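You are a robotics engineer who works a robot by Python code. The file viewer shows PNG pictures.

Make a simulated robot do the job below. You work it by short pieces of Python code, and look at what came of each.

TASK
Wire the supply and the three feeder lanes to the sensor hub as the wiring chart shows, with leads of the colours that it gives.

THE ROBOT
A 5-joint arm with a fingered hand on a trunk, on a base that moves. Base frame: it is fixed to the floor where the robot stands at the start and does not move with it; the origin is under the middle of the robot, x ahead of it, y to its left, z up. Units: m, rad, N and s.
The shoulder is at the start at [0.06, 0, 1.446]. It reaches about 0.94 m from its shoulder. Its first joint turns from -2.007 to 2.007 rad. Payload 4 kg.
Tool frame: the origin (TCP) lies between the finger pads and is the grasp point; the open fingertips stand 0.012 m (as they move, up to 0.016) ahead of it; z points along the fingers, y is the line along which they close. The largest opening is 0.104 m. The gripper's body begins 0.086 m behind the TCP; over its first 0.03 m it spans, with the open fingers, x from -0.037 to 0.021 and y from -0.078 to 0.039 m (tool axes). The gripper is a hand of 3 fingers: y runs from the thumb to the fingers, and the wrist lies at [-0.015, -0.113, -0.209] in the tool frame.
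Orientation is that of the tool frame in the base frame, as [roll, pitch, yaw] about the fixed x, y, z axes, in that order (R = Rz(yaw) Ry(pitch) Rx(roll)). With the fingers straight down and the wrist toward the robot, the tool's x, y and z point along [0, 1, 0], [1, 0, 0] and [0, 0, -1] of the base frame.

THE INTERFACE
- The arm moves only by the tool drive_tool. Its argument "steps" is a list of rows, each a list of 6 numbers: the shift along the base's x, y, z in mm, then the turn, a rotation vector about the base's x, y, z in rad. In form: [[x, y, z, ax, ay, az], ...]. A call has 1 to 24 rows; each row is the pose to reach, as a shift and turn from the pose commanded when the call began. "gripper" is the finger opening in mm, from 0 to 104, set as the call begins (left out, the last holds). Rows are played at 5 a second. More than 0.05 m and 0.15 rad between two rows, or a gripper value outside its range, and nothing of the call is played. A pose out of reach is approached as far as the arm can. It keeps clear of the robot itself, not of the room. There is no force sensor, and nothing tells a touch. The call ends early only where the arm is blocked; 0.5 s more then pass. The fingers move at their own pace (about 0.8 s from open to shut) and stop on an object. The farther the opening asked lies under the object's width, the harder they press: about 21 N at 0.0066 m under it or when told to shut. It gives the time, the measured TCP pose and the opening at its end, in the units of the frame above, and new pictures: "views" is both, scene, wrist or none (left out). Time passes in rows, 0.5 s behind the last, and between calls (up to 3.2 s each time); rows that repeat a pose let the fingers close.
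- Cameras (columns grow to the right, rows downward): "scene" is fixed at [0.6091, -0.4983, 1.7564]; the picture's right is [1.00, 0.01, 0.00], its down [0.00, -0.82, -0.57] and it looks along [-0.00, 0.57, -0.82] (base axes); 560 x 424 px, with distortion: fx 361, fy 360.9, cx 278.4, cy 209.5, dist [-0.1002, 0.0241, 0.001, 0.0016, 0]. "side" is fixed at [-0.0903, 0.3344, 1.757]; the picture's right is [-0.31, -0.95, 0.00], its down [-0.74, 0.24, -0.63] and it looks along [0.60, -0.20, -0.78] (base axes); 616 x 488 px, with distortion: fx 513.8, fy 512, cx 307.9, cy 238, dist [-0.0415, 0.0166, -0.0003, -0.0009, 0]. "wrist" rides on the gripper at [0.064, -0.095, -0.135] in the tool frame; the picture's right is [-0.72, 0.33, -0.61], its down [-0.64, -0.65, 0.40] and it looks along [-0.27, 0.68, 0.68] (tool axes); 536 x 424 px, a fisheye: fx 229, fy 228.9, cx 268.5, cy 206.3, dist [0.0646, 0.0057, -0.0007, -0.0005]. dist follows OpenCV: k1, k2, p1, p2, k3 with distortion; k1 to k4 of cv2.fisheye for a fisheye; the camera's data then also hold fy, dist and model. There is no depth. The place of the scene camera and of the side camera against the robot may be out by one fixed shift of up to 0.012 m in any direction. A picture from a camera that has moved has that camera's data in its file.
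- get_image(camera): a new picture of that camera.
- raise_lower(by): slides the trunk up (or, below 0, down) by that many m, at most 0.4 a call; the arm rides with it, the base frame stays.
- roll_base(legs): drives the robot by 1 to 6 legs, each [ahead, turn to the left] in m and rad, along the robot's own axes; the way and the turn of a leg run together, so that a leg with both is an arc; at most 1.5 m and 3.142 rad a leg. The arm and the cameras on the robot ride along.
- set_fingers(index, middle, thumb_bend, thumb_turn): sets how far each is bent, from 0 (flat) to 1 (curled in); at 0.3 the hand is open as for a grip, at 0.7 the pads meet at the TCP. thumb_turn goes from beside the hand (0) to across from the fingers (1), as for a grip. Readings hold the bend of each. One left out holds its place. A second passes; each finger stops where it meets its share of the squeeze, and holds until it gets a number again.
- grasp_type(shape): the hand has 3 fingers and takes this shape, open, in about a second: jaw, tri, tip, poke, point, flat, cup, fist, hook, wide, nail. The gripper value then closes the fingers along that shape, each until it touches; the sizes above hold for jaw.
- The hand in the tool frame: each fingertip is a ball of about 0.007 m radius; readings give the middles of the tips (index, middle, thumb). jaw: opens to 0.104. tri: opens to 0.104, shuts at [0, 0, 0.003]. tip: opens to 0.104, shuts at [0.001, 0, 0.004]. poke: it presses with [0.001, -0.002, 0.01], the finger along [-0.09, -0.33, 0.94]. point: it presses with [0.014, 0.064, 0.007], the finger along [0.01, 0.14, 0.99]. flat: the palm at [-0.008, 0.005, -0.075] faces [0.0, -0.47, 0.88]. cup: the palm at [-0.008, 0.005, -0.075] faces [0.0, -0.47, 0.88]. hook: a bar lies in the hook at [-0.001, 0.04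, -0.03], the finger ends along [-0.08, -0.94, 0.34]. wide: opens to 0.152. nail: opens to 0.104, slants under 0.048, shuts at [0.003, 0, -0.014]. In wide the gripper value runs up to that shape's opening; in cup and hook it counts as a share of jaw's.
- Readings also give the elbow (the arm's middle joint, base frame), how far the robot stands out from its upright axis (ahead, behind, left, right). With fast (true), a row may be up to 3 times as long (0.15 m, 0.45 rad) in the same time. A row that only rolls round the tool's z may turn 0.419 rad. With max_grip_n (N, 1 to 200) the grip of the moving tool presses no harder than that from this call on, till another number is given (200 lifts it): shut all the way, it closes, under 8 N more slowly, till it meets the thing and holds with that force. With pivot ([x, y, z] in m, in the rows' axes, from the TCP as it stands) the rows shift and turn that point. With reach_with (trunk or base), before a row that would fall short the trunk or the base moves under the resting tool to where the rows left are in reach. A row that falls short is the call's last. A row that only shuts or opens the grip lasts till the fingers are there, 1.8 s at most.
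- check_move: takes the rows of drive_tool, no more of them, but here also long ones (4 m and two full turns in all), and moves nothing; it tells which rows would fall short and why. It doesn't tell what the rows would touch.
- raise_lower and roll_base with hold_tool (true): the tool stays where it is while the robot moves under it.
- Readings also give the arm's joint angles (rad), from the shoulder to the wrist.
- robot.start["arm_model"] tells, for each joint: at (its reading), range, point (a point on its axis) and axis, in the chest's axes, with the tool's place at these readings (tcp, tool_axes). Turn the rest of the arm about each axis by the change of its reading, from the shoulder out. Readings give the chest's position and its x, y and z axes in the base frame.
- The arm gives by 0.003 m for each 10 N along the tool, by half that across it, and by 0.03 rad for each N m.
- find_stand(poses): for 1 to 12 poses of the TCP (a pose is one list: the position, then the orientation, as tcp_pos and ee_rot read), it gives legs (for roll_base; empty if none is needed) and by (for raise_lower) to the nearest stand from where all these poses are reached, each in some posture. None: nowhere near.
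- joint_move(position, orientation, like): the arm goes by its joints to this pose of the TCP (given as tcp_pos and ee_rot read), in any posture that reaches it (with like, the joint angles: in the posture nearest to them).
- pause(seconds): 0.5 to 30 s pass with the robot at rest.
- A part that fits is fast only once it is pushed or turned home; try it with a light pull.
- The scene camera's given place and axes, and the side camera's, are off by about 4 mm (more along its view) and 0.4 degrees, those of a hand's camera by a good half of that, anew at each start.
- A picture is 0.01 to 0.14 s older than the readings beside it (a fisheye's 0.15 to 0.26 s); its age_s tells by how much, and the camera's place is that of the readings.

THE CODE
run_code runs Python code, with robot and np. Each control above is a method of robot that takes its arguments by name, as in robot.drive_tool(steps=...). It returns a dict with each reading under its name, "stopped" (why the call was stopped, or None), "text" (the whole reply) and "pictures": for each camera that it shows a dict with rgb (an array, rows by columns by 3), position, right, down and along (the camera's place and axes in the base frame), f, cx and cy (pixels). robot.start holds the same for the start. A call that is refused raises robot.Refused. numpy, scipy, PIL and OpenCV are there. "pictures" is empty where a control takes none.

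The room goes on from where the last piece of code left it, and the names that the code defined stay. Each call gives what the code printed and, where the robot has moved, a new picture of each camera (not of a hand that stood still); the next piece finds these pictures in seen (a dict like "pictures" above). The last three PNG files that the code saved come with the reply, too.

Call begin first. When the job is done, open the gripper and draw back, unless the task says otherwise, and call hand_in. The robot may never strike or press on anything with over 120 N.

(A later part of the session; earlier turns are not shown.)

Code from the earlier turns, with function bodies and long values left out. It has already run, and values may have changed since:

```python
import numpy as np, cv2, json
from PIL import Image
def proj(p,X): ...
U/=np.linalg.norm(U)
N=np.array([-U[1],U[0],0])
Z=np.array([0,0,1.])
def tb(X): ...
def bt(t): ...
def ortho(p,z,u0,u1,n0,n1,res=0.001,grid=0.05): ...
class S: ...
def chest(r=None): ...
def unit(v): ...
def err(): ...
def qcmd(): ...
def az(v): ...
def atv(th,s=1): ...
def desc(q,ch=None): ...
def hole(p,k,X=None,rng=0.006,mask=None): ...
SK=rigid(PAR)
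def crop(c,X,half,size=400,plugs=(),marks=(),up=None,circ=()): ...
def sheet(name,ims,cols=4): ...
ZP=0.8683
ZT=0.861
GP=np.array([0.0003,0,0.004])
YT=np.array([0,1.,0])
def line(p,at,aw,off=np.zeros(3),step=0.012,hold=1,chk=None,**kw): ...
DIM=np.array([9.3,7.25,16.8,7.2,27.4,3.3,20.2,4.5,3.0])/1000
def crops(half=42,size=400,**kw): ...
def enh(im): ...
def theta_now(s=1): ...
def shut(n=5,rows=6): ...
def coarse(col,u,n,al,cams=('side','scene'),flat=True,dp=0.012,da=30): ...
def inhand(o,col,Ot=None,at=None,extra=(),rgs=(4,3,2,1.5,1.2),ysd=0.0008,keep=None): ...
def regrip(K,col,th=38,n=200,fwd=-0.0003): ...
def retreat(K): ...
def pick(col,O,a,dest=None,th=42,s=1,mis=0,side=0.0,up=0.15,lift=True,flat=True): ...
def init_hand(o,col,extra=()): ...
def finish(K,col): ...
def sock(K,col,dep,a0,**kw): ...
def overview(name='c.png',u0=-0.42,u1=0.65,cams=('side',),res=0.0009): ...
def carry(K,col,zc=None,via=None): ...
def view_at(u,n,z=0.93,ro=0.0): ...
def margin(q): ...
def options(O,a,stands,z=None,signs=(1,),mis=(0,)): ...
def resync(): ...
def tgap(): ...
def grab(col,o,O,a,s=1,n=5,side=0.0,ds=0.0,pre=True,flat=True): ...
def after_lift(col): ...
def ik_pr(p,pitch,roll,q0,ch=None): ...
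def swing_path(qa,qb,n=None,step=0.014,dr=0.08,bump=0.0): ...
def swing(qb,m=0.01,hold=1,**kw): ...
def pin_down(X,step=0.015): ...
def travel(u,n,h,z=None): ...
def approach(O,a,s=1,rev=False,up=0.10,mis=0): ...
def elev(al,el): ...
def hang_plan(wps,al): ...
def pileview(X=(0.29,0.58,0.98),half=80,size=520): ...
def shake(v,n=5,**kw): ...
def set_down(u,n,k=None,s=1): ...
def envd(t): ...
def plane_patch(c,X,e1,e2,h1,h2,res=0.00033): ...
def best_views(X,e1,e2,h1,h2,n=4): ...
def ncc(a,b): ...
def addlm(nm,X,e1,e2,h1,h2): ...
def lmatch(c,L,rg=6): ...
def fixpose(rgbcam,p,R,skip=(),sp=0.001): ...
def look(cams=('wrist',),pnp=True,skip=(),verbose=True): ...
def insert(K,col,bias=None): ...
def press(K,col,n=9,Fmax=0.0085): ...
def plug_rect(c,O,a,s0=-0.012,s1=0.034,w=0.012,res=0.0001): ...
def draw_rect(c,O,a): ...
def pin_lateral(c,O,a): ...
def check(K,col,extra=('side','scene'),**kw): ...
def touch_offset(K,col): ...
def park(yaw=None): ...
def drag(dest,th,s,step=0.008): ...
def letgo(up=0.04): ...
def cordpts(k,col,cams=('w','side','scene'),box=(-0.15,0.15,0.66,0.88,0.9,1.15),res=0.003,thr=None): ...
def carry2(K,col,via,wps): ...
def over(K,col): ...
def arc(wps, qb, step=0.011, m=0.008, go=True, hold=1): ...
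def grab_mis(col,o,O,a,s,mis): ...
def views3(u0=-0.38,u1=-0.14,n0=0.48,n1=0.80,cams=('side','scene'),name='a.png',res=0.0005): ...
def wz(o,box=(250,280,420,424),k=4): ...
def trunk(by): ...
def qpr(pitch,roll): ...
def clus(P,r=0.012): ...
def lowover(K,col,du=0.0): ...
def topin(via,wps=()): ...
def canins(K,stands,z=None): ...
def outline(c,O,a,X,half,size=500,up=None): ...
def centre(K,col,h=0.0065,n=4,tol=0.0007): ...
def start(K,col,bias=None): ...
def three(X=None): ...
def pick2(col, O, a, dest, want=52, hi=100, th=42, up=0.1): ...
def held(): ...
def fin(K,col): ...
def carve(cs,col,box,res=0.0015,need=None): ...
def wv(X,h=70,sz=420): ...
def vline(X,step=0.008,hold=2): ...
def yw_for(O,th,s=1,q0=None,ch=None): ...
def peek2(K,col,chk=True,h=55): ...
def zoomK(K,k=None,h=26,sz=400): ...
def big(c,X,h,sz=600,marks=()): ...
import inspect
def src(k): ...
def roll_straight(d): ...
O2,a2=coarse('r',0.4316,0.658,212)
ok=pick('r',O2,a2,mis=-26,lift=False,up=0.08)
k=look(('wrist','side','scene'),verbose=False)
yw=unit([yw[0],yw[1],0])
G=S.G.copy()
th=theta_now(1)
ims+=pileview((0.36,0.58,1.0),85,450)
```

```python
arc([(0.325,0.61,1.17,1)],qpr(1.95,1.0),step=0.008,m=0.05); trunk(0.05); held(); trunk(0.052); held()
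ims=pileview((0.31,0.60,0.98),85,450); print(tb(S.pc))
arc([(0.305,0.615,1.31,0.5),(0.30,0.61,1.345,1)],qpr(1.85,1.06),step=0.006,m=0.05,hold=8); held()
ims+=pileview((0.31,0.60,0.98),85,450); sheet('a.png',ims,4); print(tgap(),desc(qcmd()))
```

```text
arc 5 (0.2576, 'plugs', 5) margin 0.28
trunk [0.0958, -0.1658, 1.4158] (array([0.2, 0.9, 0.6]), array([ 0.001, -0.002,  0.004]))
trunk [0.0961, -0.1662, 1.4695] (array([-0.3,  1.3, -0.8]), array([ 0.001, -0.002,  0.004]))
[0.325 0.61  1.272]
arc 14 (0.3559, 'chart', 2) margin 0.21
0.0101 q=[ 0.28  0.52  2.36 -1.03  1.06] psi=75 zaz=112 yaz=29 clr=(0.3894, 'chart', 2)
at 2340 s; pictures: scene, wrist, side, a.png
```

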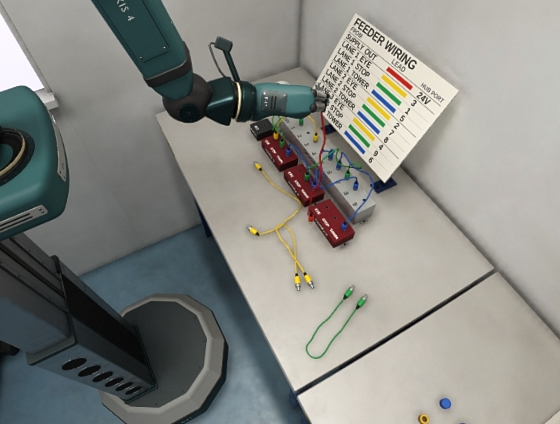

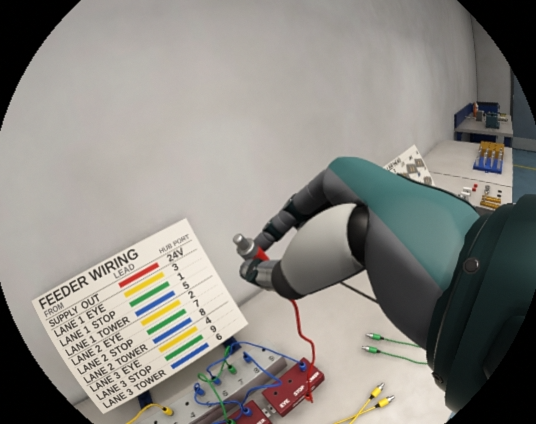

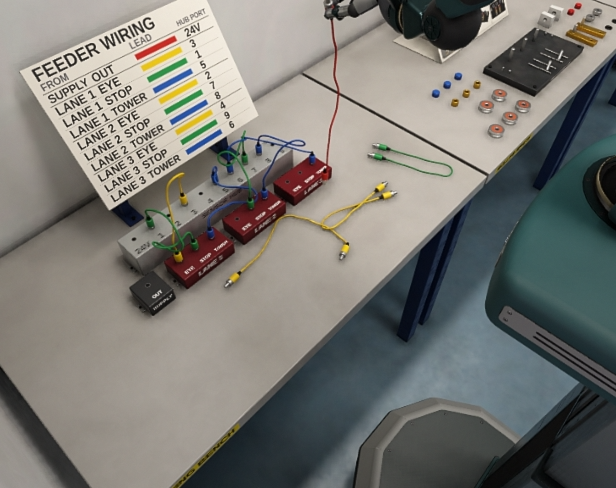

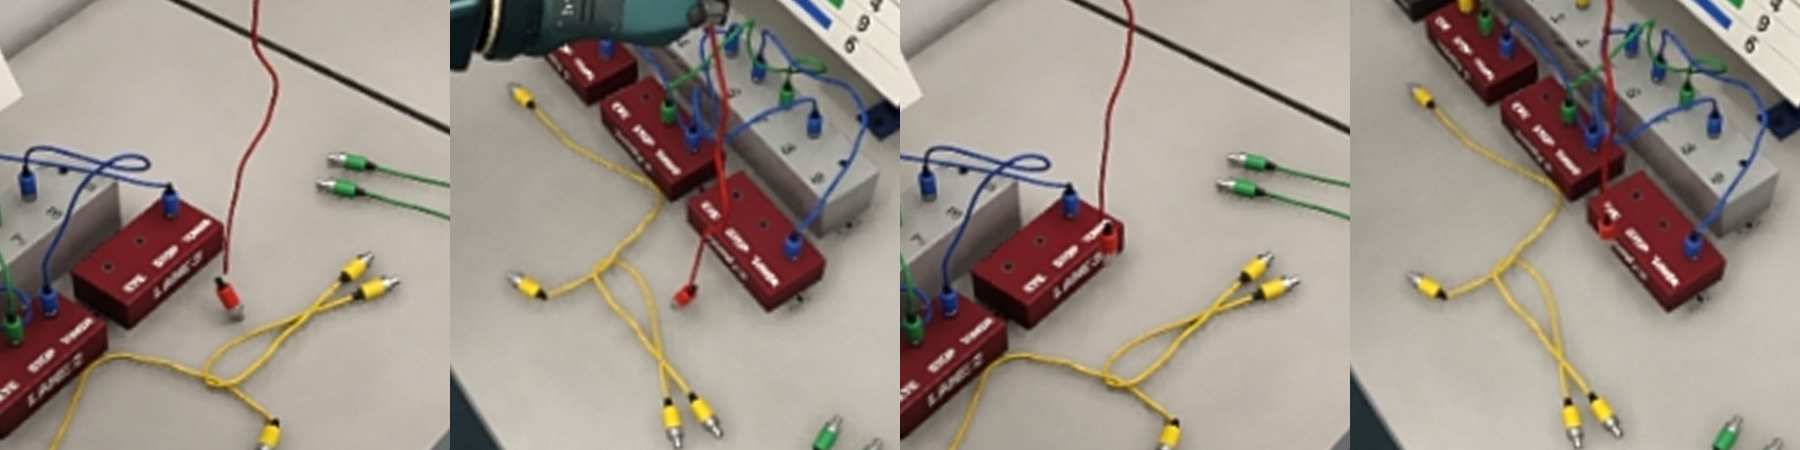

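```python
arc([(0.20,0.59,1.345,0.5),(0.0,0.58,1.345,1),(-0.26,0.57,1.345,1)],qpr(1.8,1.06),step=0.009,m=0.05,hold=12); held()
ims=[pileview((-0.24,0.57,0.98),90,450)[1]]
arc([(-0.255,0.57,1.295,0.3),(-0.235,0.57,1.265,0.6),(-0.20,0.57,1.22,0.8),(-0.13,0.57,1.15,1)],qpr(1.95,0.9),step=0.006,m=0.05); held()
ims+=pileview((-0.2,0.57,0.98),90,450); sheet('a.png',ims,3); print(tgap(),desc(qcmd()))
```

```text
arc 64 (0.1923, 'wall', 3) margin 0.10
arc 43 (0.1929, 'wall', 3) margin 0.58
0.0088 q=[-0.49  1.08  1.98 -1.11  0.9 ] psi=119 zaz=157 yaz=79 clr=(0.2506, 'plugs', 5)
at 2371 s; pictures: scene, wrist, side, a.png
```

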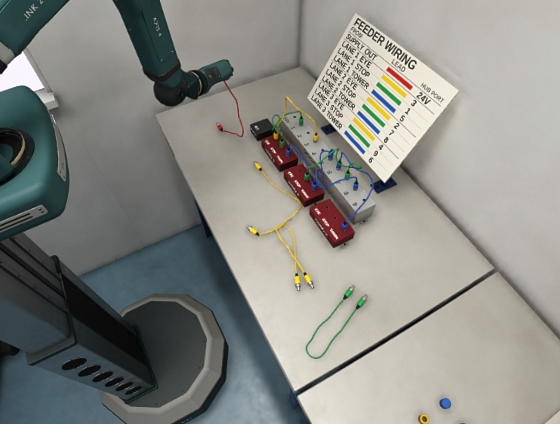

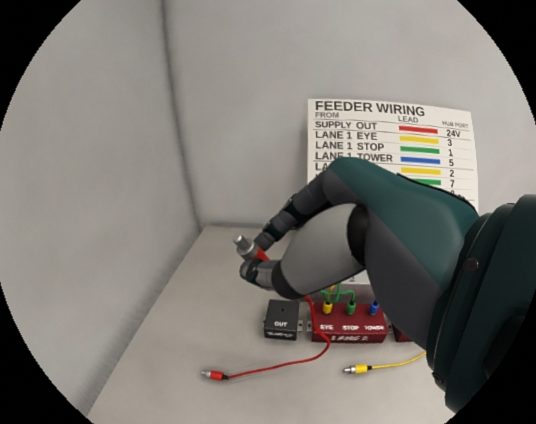

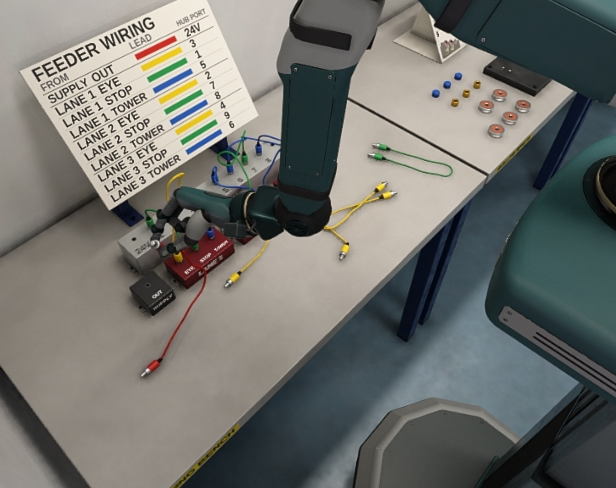

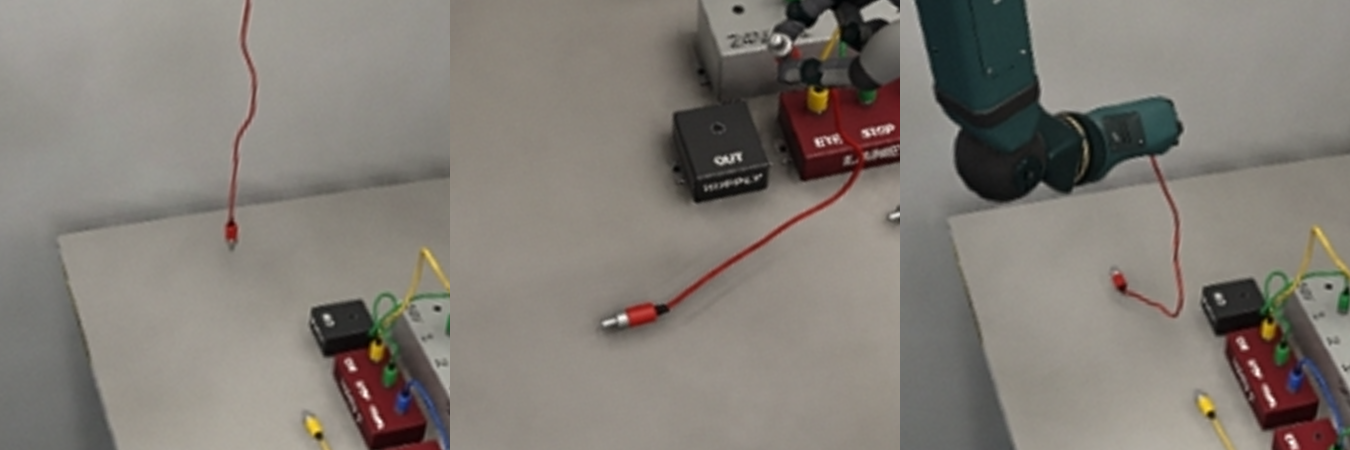

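```python
trunk(-0.075); held(); arc([(-0.09,0.56,1.075,1)],qpr(2.0,0.8),step=0.008,m=0.05); trunk(1.316-chest()[0][2]); held()
Gd=bt([-0.085,0.53,ZP+0.0008]); yw,a2,qd=yw_for(Gd,113,1); print(az(a2),desc(qd))
arc([(-0.085,0.54,0.95,0.55),(-0.085,0.53,0.90,1)],qd,step=0.008,m=0.015); held()
k=look(('wrist','side','scene')); init_hand(k,'r'); inhand(k,'r',extra=('side','scene'),rgs=(5,4,3,2,1.5)); S.ims=crops(size=300); sheet('a.png',S.ims,3)
```

```text
trunk [0.0961, -0.1673, 1.3961] (array([0.7, 0.3, 1.1]), array([ 0.002,  0.001, -0.001]))
arc 6 (0.1875, 'plugs', 5) margin 0.49
trunk [0.0956, -0.1661, 1.3163] (array([-1.7,  0.8,  0.6]), array([0.003, 0.004, 0.002]))
-120.95872966043854 q=[-0.54  1.16  1.85 -0.62 -0.61] psi=122 zaz=59 yaz=149 clr=(0.0185, 'table', 2)
arc 20 (0.0456, 'table', 2) margin 0.49
pnp 3 bad [] true-cmd [-2.2  0.8  0.8]
inhand O [-0.9 -0.9  5.8] th 116.7 ay -7.3 tip [23.3 -4.4 -6.4] fwd 1.4 gap 0.0106 {'rms': 0.23, 'n': [37, 26, 32], 'sd': array([0.3 , 0.27, 0.34])}
at 2381 s; pictures: scene, wrist, side, a.png
```

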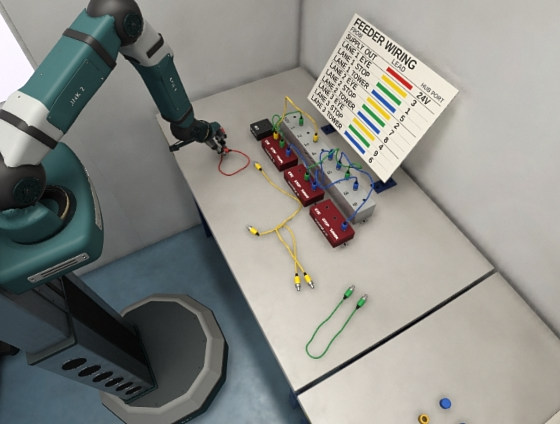

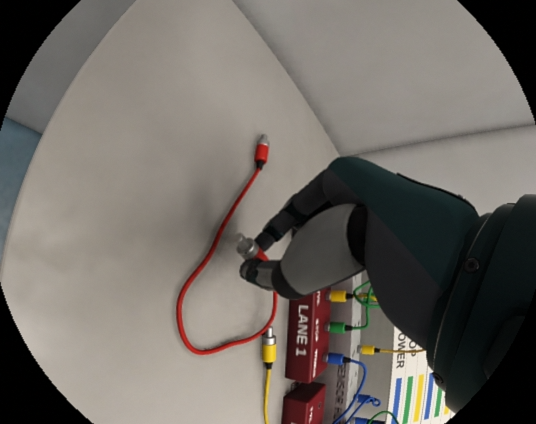

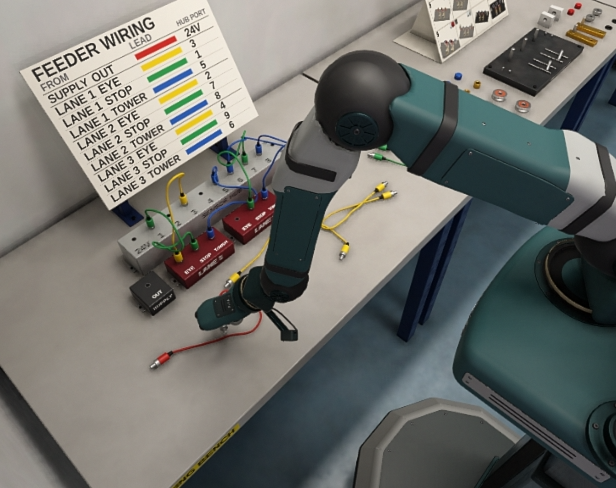

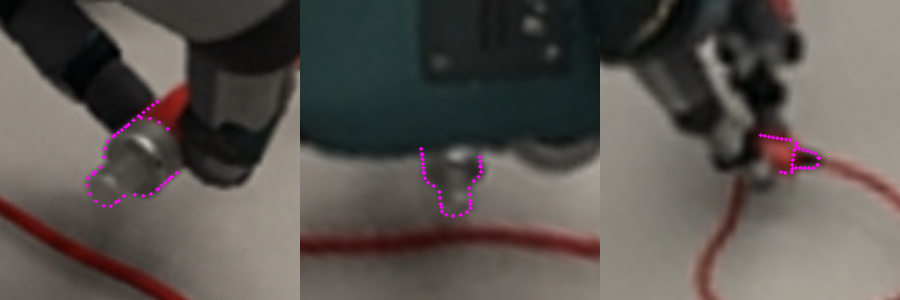

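```python
set_down(-0.10,0.572,k); drag((-0.105,0.578),62,1); letgo(0.07)
travel(-0.09,0.065,90); park(0.55); overview(cams=('side','scene'))
```

```text
base (0.0939, 'bench2', 0) [[0.0, -1.795], [-0.288, 0.0], [0.0, 1.782]]
stand [-0.085  0.079 88.3  ] None (array([-1.9,  1.1,  1. ]), array([-0.002, -0.   , -0.001]))
resync [-1.2  0.9  1.1] [-0.6  1.2  0.4]
at 2415 s; pictures: scene, wrist, side, c.png
```

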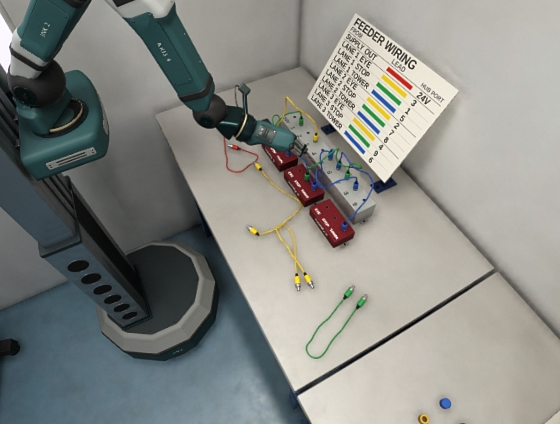

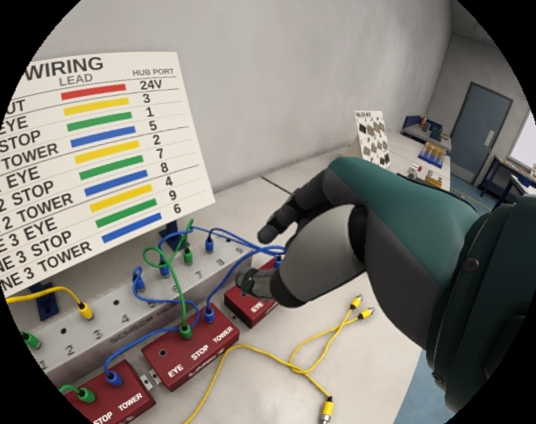

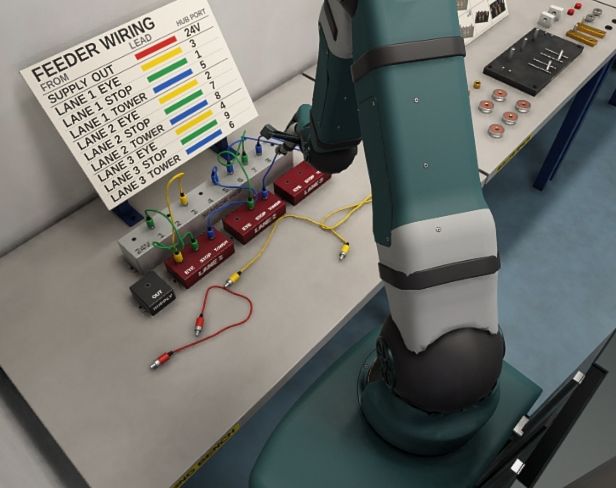

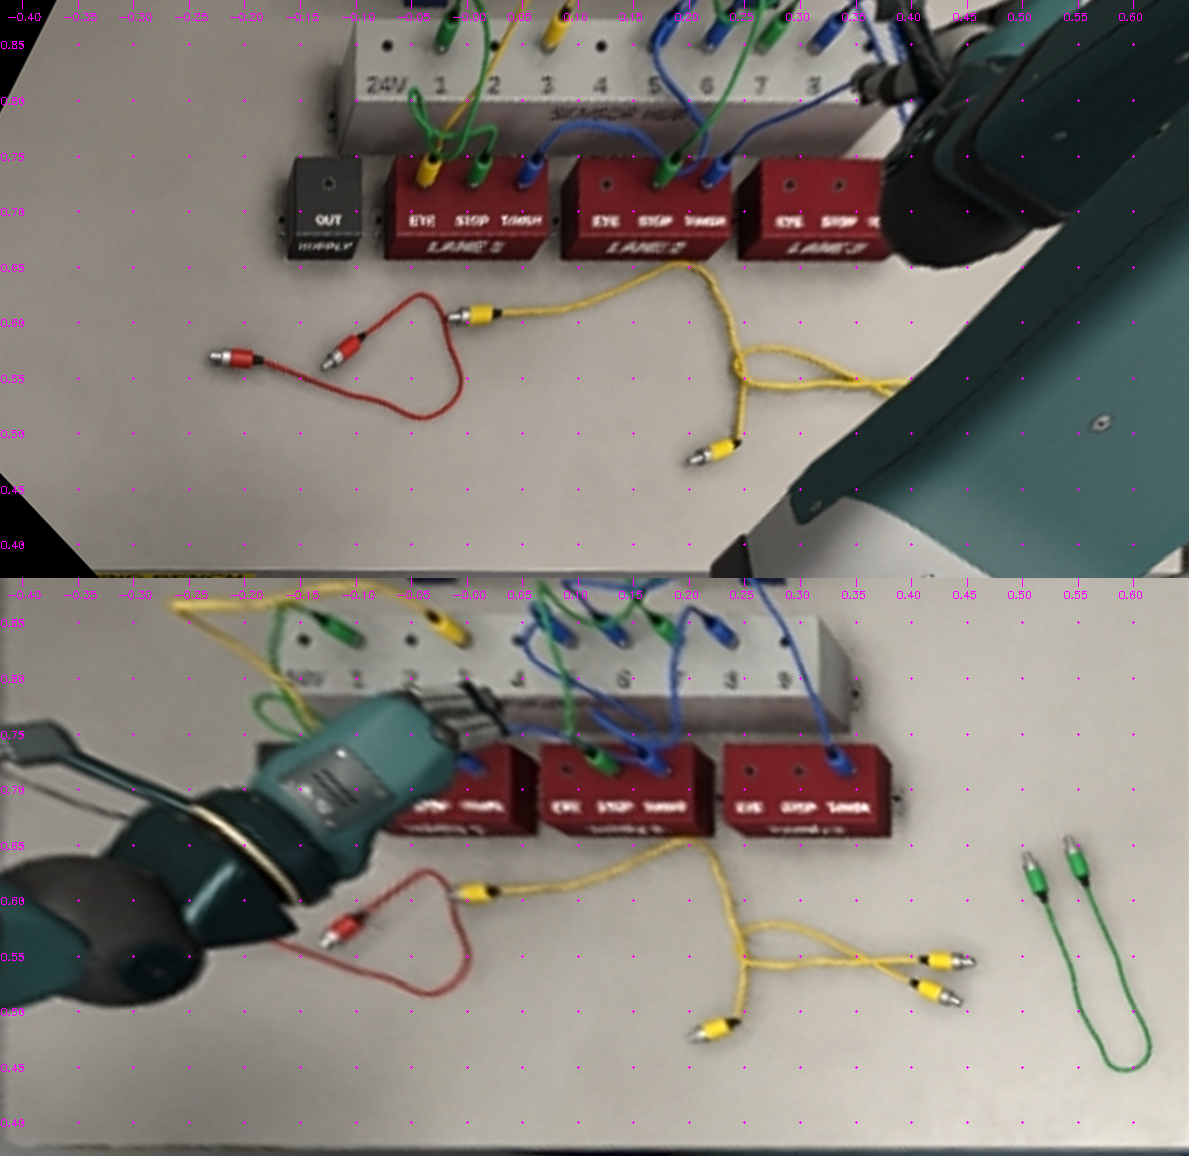

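```python
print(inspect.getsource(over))
O,a=coarse('r',-0.108,0.576,222)
ok=pick('r',O,a,(-0.115,0.60),th=42,mis=-12,up=0.08); print(ok,tgap())
k=look(('wrist','side','scene'),verbose=False)
print('green',clus(cordpts(k,'g',box=(-0.14,0.04,0.66,0.85,0.92,1.10),res=0.002),0.015))
print('yellow',clus(cordpts(k,'y',box=(-0.14,0.08,0.66,0.85,0.92,1.13),res=0.002),0.015))
```

```text
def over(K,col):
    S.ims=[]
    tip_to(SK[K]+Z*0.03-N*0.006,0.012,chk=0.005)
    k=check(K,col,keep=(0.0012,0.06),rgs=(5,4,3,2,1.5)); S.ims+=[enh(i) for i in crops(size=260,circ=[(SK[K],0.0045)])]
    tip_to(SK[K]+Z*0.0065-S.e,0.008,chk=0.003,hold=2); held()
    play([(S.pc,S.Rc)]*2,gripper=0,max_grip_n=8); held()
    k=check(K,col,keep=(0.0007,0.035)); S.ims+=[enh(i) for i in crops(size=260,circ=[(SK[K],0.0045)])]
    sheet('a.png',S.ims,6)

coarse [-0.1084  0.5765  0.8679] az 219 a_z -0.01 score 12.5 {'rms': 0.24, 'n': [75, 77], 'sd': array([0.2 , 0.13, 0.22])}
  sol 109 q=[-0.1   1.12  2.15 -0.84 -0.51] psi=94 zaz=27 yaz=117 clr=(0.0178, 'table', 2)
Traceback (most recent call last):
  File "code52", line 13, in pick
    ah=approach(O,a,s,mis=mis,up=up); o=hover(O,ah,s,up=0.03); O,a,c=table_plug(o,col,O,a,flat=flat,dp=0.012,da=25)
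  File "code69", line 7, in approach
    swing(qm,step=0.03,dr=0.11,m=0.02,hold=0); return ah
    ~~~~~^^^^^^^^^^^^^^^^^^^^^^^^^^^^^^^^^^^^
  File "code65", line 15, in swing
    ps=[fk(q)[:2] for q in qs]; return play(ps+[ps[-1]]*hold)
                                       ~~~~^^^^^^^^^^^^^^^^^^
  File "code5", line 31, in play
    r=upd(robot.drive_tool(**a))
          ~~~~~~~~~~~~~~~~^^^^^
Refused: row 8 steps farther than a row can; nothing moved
at 2415 s; pictures: scene, wrist, side
```

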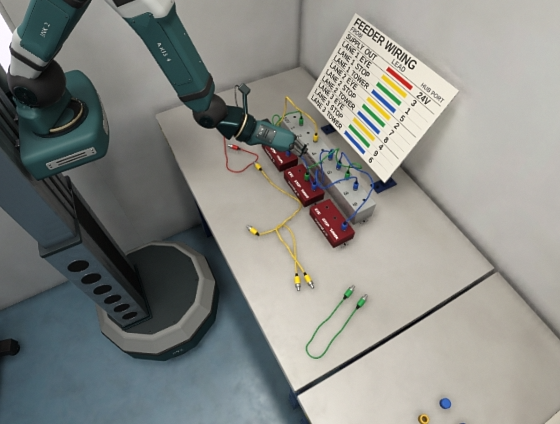

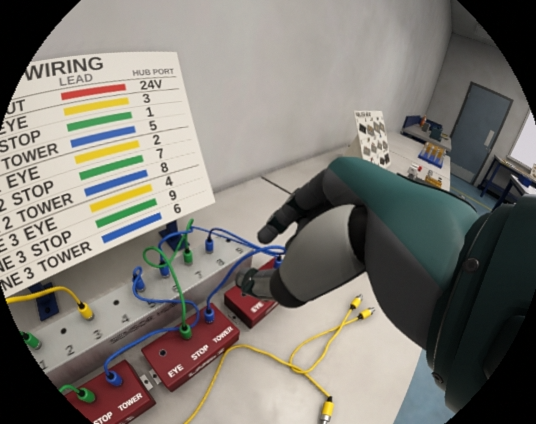

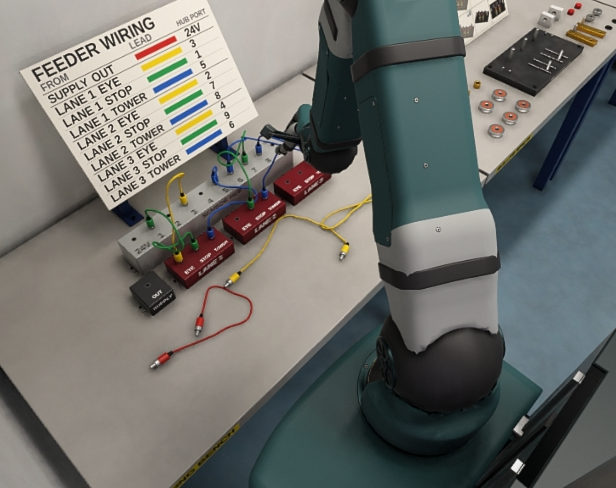

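```python
print(desc(qcmd()),tb(S.pc),err())
swing(np.array([0.55,0.6,2.35,-0.7,0.0]),step=0.02,dr=0.08,m=0.03,hold=0); swing(np.array([-0.1,0.7,2.3,-0.7,-0.3]),step=0.025,dr=0.08,m=0.03,hold=0)
ok=pick('r',O,a,(-0.115,0.60),th=42,mis=-12,up=0.08); print(ok,tgap())
k=look(('wrist','side','scene'),verbose=False)
print('green',clus(cordpts(k,'g',box=(-0.14,0.04,0.66,0.85,0.92,1.10),res=0.002),0.015))
print('yellow',clus(cordpts(k,'y',box=(-0.14,0.08,0.66,0.85,0.92,1.13),res=0.002),0.015))
```

```text
q=[ 0.55  0.62  2.2  -0.7   0.72] psi=57 zaz=99 yaz=24 clr=(0.1983, 'plugs', 3) [0.1988 0.6327 1.1095] (array([-0.7, -0.3, -0.5]), array([0.001, 0.002, 0.003]))
  sol 109 q=[-0.1   1.12  2.15 -0.84 -0.51] psi=94 zaz=27 yaz=117 clr=(0.0178, 'table', 2)
pnp 1 bad [] true-cmd [-1.4 -0.5 -0.2]
plug [-0.1096  0.576   0.8683] az 218.3 a_z -0.002 score 11.1 {'rms': 0.22, 'n': [63], 'sd': array([0.15, 0.07, 0.1 ])}
shut gap 0.007
lifted gap 0.0073 theta 42
pnp 8 bad ['fS'] true-cmd [0.  1.  0.5]
inhand O [-0.9 -1.2  5.2] th 46.3 ay -8.0 tip [18.7 -5.  24. ] fwd 2.5 gap 0.0073 {'rms': 0.3, 'n': [42, 40, 15], 'sd': array([0.39, 0.2 , 0.51])}
True 0.006299999999999998
green [([-0.076, 0.725, 0.966], 329), ([-0.066, 0.725, 0.947], 68), ([-0.058, 0.706, 0.947], 534), ([-0.048, 0.721, 0.93], 393), ([-0.04, 0.693, 0.96], 787), ([-0.044, 0.797, 0.943], 1229), ([-0.038, 0.706, 0.942], 135), ([-0.046, 0.808, 0.924], 35), ([-0.043, 0.797, 0.964], 94), ([-0.036, 0.699, 0.977], 137), ([-0.038, 0.709, 0.999], 153), ([-0.032, 0.723, 0.929], 197), ([-0.026, 0.709, 0.953], 626), ([-0.034, 0.713, 0.987], 3), ([-0.027, 0.68, 0.964], 53), ([-0.018, 0.718, 0.941], 56), ([-0.009, 0.707, 0.949], 154), ([-0.007, 0.703, 0.925], 391)]
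yellow [([-0.052, 0.697, 0.926], 735), ([-0.044, 0.711, 0.925], 119), ([-0.048, 0.709, 0.954], 96), ([-0.041, 0.713, 0.972], 398), ([-0.029, 0.72, 1.003], 272), ([-0.026, 0.724, 1.026], 315), ([-0.024, 0.727, 1.051], 322), ([-0.018, 0.732, 1.069], 316), ([-0.011, 0.751, 1.046], 349), ([-0.004, 0.767, 1.026], 344), ([0.0, 0.739, 1.074], 26), ([-0.005, 0.691, 0.92], 4), ([-0.001, 0.71, 1.043], 101), ([-0.004, 0.709, 1.071], 9), ([0.004, 0.784, 1.01], 314), ([0.011, 0.736, 1.076], 71), ([0.011, 0.8, 0.991], 361), ([0.016, 0.812, 0.975], 193), ([0.015, 0.82, 0.948], 123), ([0.036, 0.776, 1.036], 21), ([0.044, 0.802, 0.946], 806), ([0.044, 0.799, 0.968], 58), ([0.044, 0.796, 1.009], 13), ([0.047, 0.812, 0.931], 33)]
at 2443 s; pictures: scene, wrist, side, a.png
```

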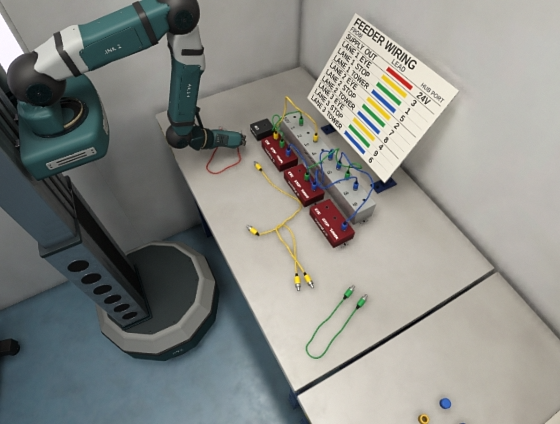

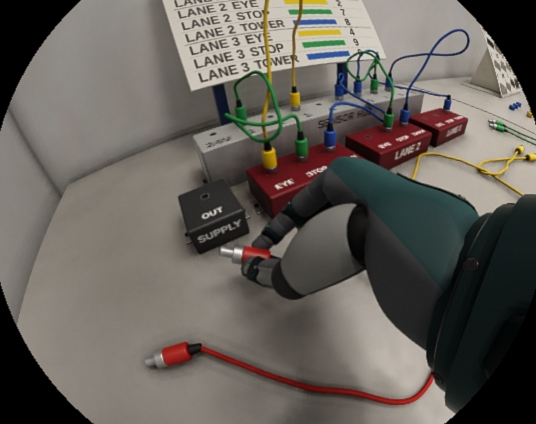

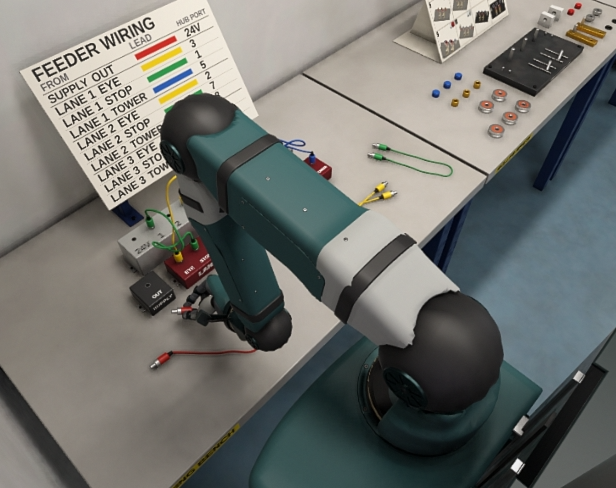

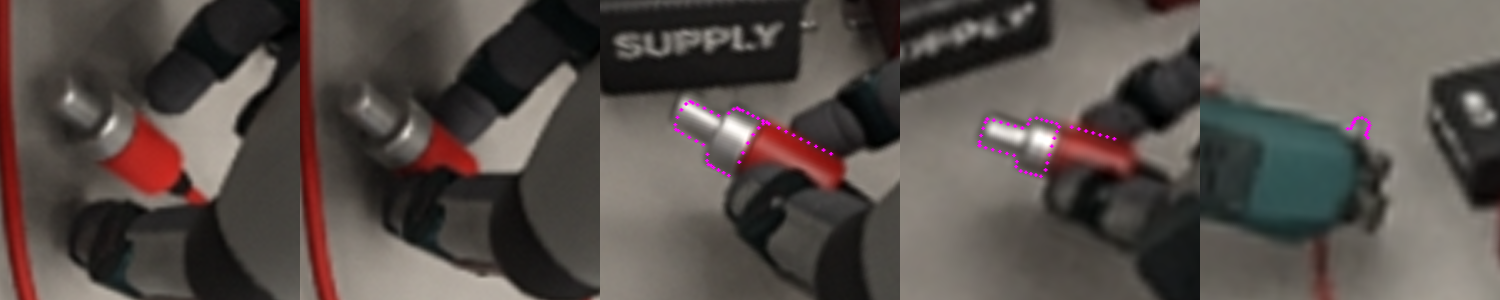

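```python
S.K='24V'; carry2('24V','r',(-0.135,0.64,0.985),[(-0.14,0.70,0.985),(-0.125,0.775,0.97)])
sheet('b.png',three((-0.09,0.74,0.98)),3)
```

```text
q=[-0.18  0.86  2.31 -1.12 -0.94] psi=99 zaz=57 yaz=139 clr=(0.1237, 'lanes', 2)
pnp 2 bad [] true-cmd [ 1.   0.1 -0.2]
inhand O [-0.3 -1.7  5.1] th 48.7 ay -8.0 tip [20.1 -5.5 23. ] fwd 2.5 gap 0.0073 {'rms': 0.32, 'n': [41, 0, 46], 'sd': array([0.31, 0.14, 0.15])}
  lat -0.7 q 1.58 tip-socket [-0.8 -7.3 29.4] axis [-0.051 -0.026 -0.998]
pnp 1 bad [] true-cmd [0.1 0.  0.1]
inhand O [-0.1 -2.   5.3] th 49.0 ay -7.7 tip [20.4 -5.7 23.1] fwd 2.5 gap 0.0051 {'rms': 0.26, 'n': [42, 0, 45], 'sd': array([0.23, 0.13, 0.12])}
  lat -0.4 q 1.70 tip-socket [-0.5 -0.3  6.5] axis [ 0.001 -0.003 -1.   ]
at 2459 s; pictures: scene, wrist, side, a.png, b.png
```

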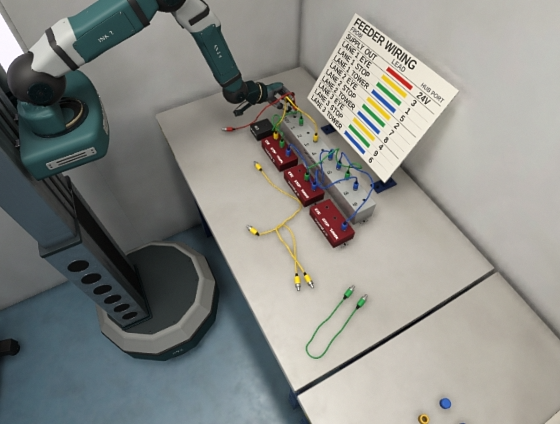

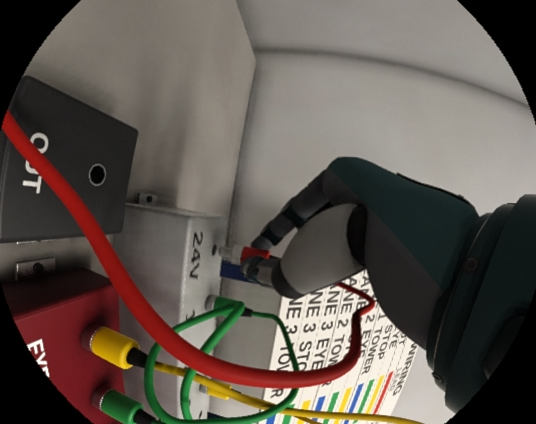

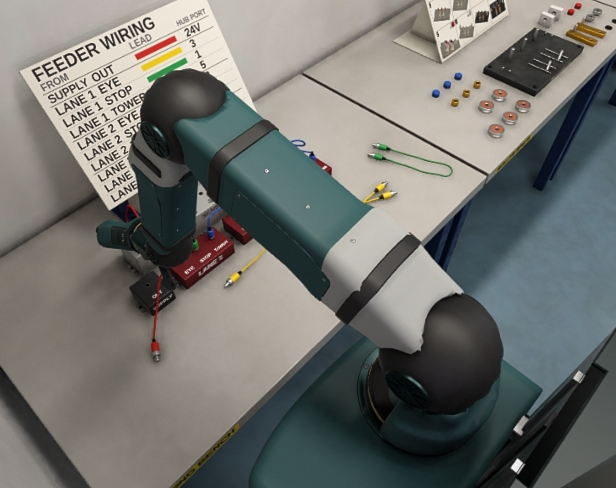

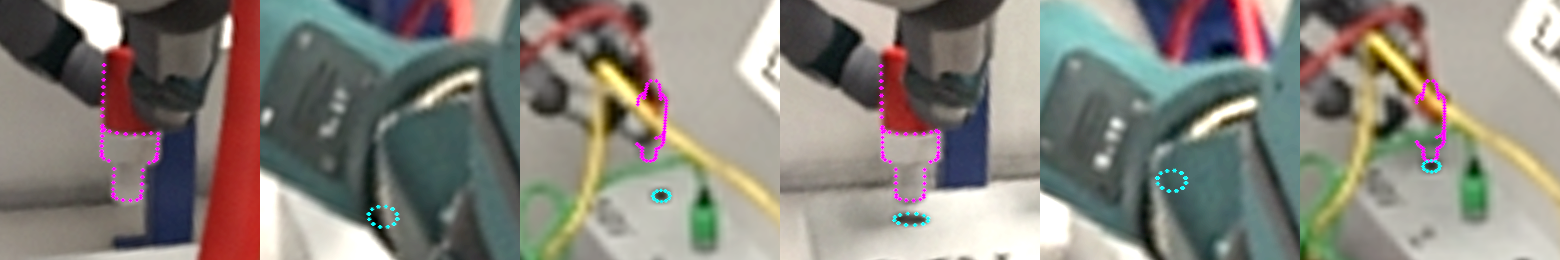

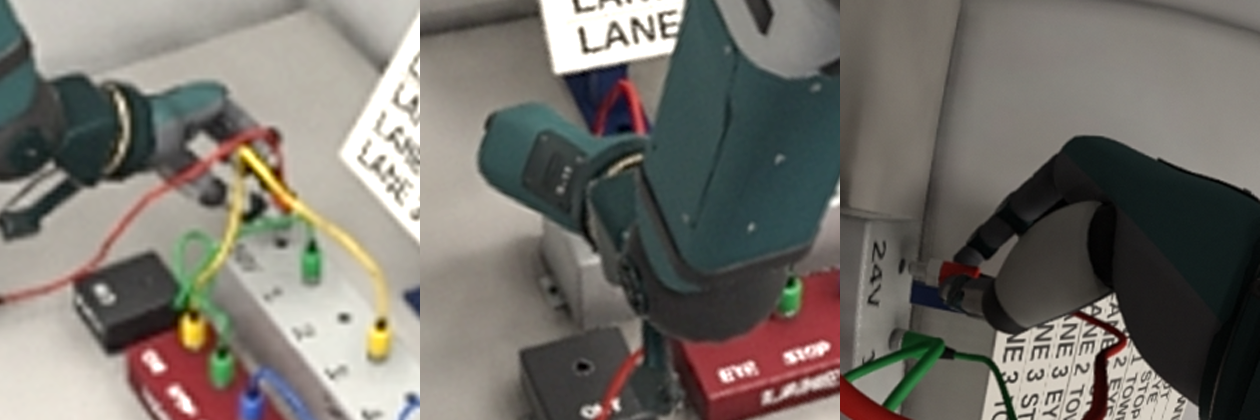

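```python
ok=start('24V','r'); print(ok,S.dep)
sheet('b.png',S.ims[-5:]+[enh(crop(S.k['w'],SK['24V']+Z*0.012,24,220,up=Z))],6)
```

```text
dep -0.9 lean -1,-4 give 0.9 pnp 2 al -1.1 fw -0.0 gap 6
   missed; tip off [-0.1 -2.3  0. ]
pnp 1 bad [] true-cmd [ 0.2 -0.1  0.4]
inhand O [ 0.2 -2.4  4.8] th 50.6 ay -4.4 tip [21.3 -4.5 22.1] fwd 2.1 gap 0.0049 {'rms': 0.24, 'n': [40, 0, 42], 'sd': array([0.28, 0.15, 0.13])}
  lat -0.8 q 1.71 tip-socket [-2.1 -0.2  6.9] axis [-0.071  0.02  -0.997]
pnp 1 bad [] true-cmd [-0.1 -0.1 -0.4]
inhand O [-0.  -2.4  4.7] th 51.0 ay -3.8 tip [21.2 -4.2 21.9] fwd 1.5 gap 0.0039 {'rms': 0.22, 'n': [38, 0, 46], 'sd': array([0.19, 0.12, 0.11])}
  lat 0.0 q 1.75 tip-socket [ 0.3 -0.   6. ] axis [ 0.01  0.   -1.  ]
 dep -0.3 lean -1,-2 give -0.4 pnp 2 al -1.9 fw -0.3 gap 6
   missed; tip off [2.3 0.1 0. ]
pnp 1 bad [] true-cmd [ 0.6  1.3 -0.2]
inhand O [-0.1 -2.5  4.3] th 49.6 ay -4.5 tip [20.7 -4.6 22.1] fwd 2.2 gap 0.0058 {'rms': 0.24, 'n': [40, 0, 49], 'sd': array([0.27, 0.15, 0.13])}
  lat -0.7 q 1.78 tip-socket [0.6 3.  7. ] axis [ 0.017  0.013 -1.   ]
pnp 1 bad [] true-cmd [ 0.3  1.2 -1. ]
inhand O [-0.5 -2.4  4.2] th 48.8 ay -4.5 tip [20.1 -4.6 22.2] fwd 1.9 gap 0.0048 {'rms': 0.24, 'n': [37, 0, 44], 'sd': array([0.19, 0.12, 0.11])}
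  lat -0.2 q 1.18 tip-socket [0.6 0.1 6.1] axis [ 0.039  0.021 -0.999]
 dep -0.2 lean -5,-3 give 0.4 pnp 2 al -1.2 fw 0.1 gap 5
   missed; tip off [-0.8 -0.5  0. ]
pnp 1 bad [] true-cmd [ 0.5 -0.2 -0.9]
inhand O [-0.8 -2.1  4.1] th 46.6 ay -5.4 tip [19.  -4.6 22.9] fwd 1.5 gap 0.0048 {'rms': 0.21, 'n': [30, 0, 50], 'sd': array([0.27, 0.15, 0.13])}
  lat -0.2 q 1.53 tip-socket [-0.4  0.6  7. ] axis [ 0.075  0.037 -0.996]
False -0.00023617456057957106
at 2485 s; pictures: scene, wrist, side, b.png
```

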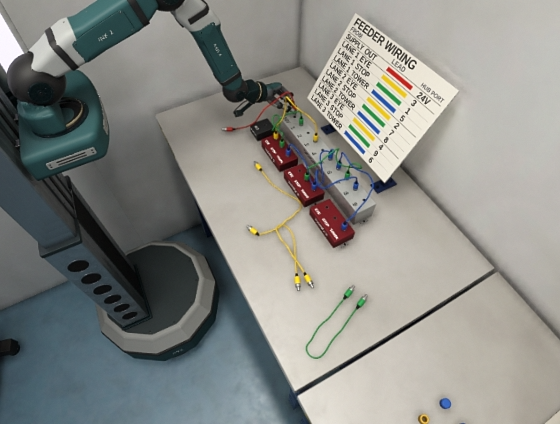

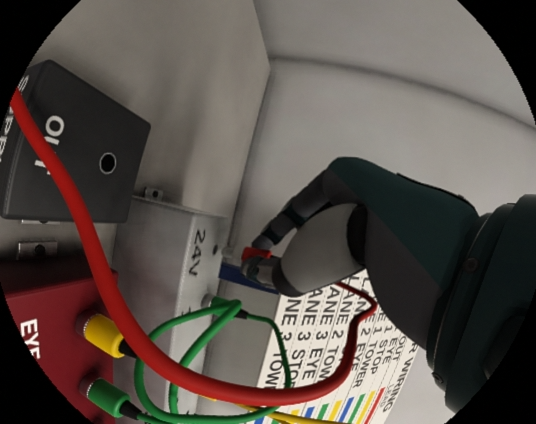

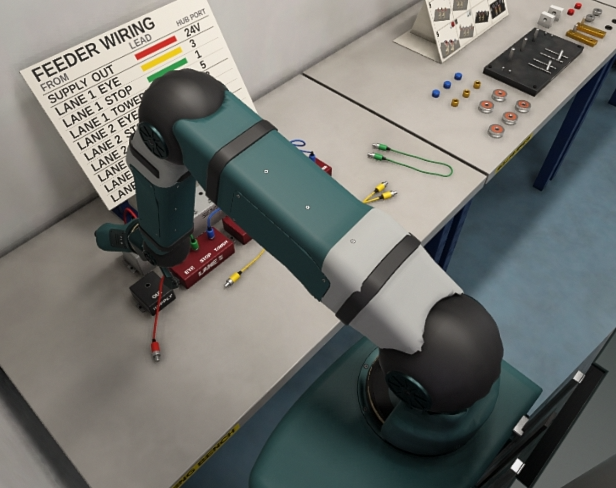

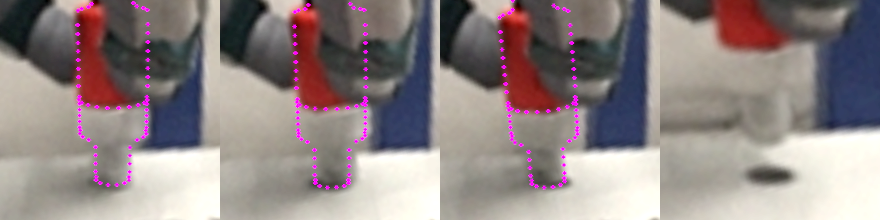

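```python
k=look(('wrist','side','scene')); print(k['ob'])
print(proj(k['w'],np.array([SK['S'],SK['24V']])))
```

```text
pnp 1 bad [] true-cmd [ 0.5 -0.2 -0.9]
[('t24V', array([0.6302, 0.4445, 0.9265]), array([196.1825, 253.845 ]), 0.3)]
[[107.8801 163.3297]
 [214.7257 249.3191]]
at 2485 s; pictures: scene, wrist, side
```

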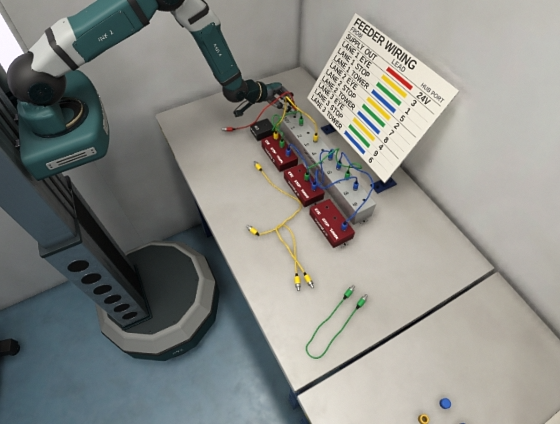

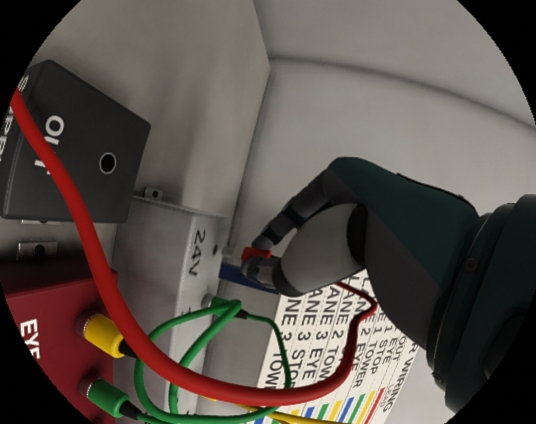

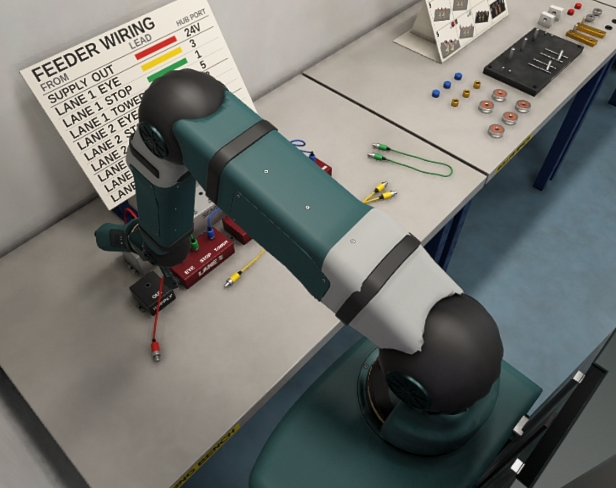

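```python
def stretch(im):
    lo,hi=np.percentile(im,1),np.percentile(im,99.5); return np.clip((im.astype(float)-lo)/(hi-lo)*255,0,255).astype(np.uint8)
K='24V'; k=check(K,'r',keep=(0.001,0.05))
print(hole(k['w'],'S',rng=0.007),hole(k['w'],'24V',rng=0.007),np.round(tb(SK['S']),4),np.round(tb(SK['24V']),4),np.round(tb(SK['1']),4),np.round(tb(SK['2']),4),DIM)
sheet('a.png',[stretch(crop(k['w'],SK['S'],20,450,circ=[(SK['S'],0.0045)])),stretch(crop(k['w'],SK[K]+Z*0.012,22,450,up=Z)),stretch(crop(k['w'],SK[K]+Z*0.012,22,450,[S.plug],up=Z,circ=[(SK[K],0.0045)])),
 stretch(crop(k['scene'],SK[K]+Z*0.018,16,450,up=Z)),stretch(crop(k['scene'],SK[K]+Z*0.018,16,450,[S.plug],up=Z,circ=[(SK[K],0.0045)]))],3)
```

```text
pnp 1 bad [] true-cmd [ 0.5 -0.2 -0.9]
inhand O [-0.8 -2.   4. ] th 45.7 ay -5.3 tip [18.7 -4.6 23. ] fwd 1.4 gap 0.0048 {'rms': 0.2, 'n': [29, 0, 49], 'sd': array([0.27, 0.15, 0.13])}
  lat -0.2 q 1.63 tip-socket [-0.3  0.9  7.1] axis [ 0.085  0.048 -0.995]
(array([107.5345, 162.7333]), 0.8608774542808533, np.float64(0.7668324730440401), np.float64(0.12290368419369223)) (array([214.849, 248.886]), 0.8591712117195129, np.float64(0.3468638562498224), np.float64(0.18856693317109055)) [-0.1312  0.7043  0.8976] [-0.0885  0.7991  0.9265] [-0.0436  0.7989  0.9265] [0.0014 0.7988 0.9265] [0.0093 0.0073 0.0168 0.0071 0.0274 0.0037 0.0202 0.0045 0.003 ]
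at 2486 s; pictures: scene, wrist, side, a.png
```

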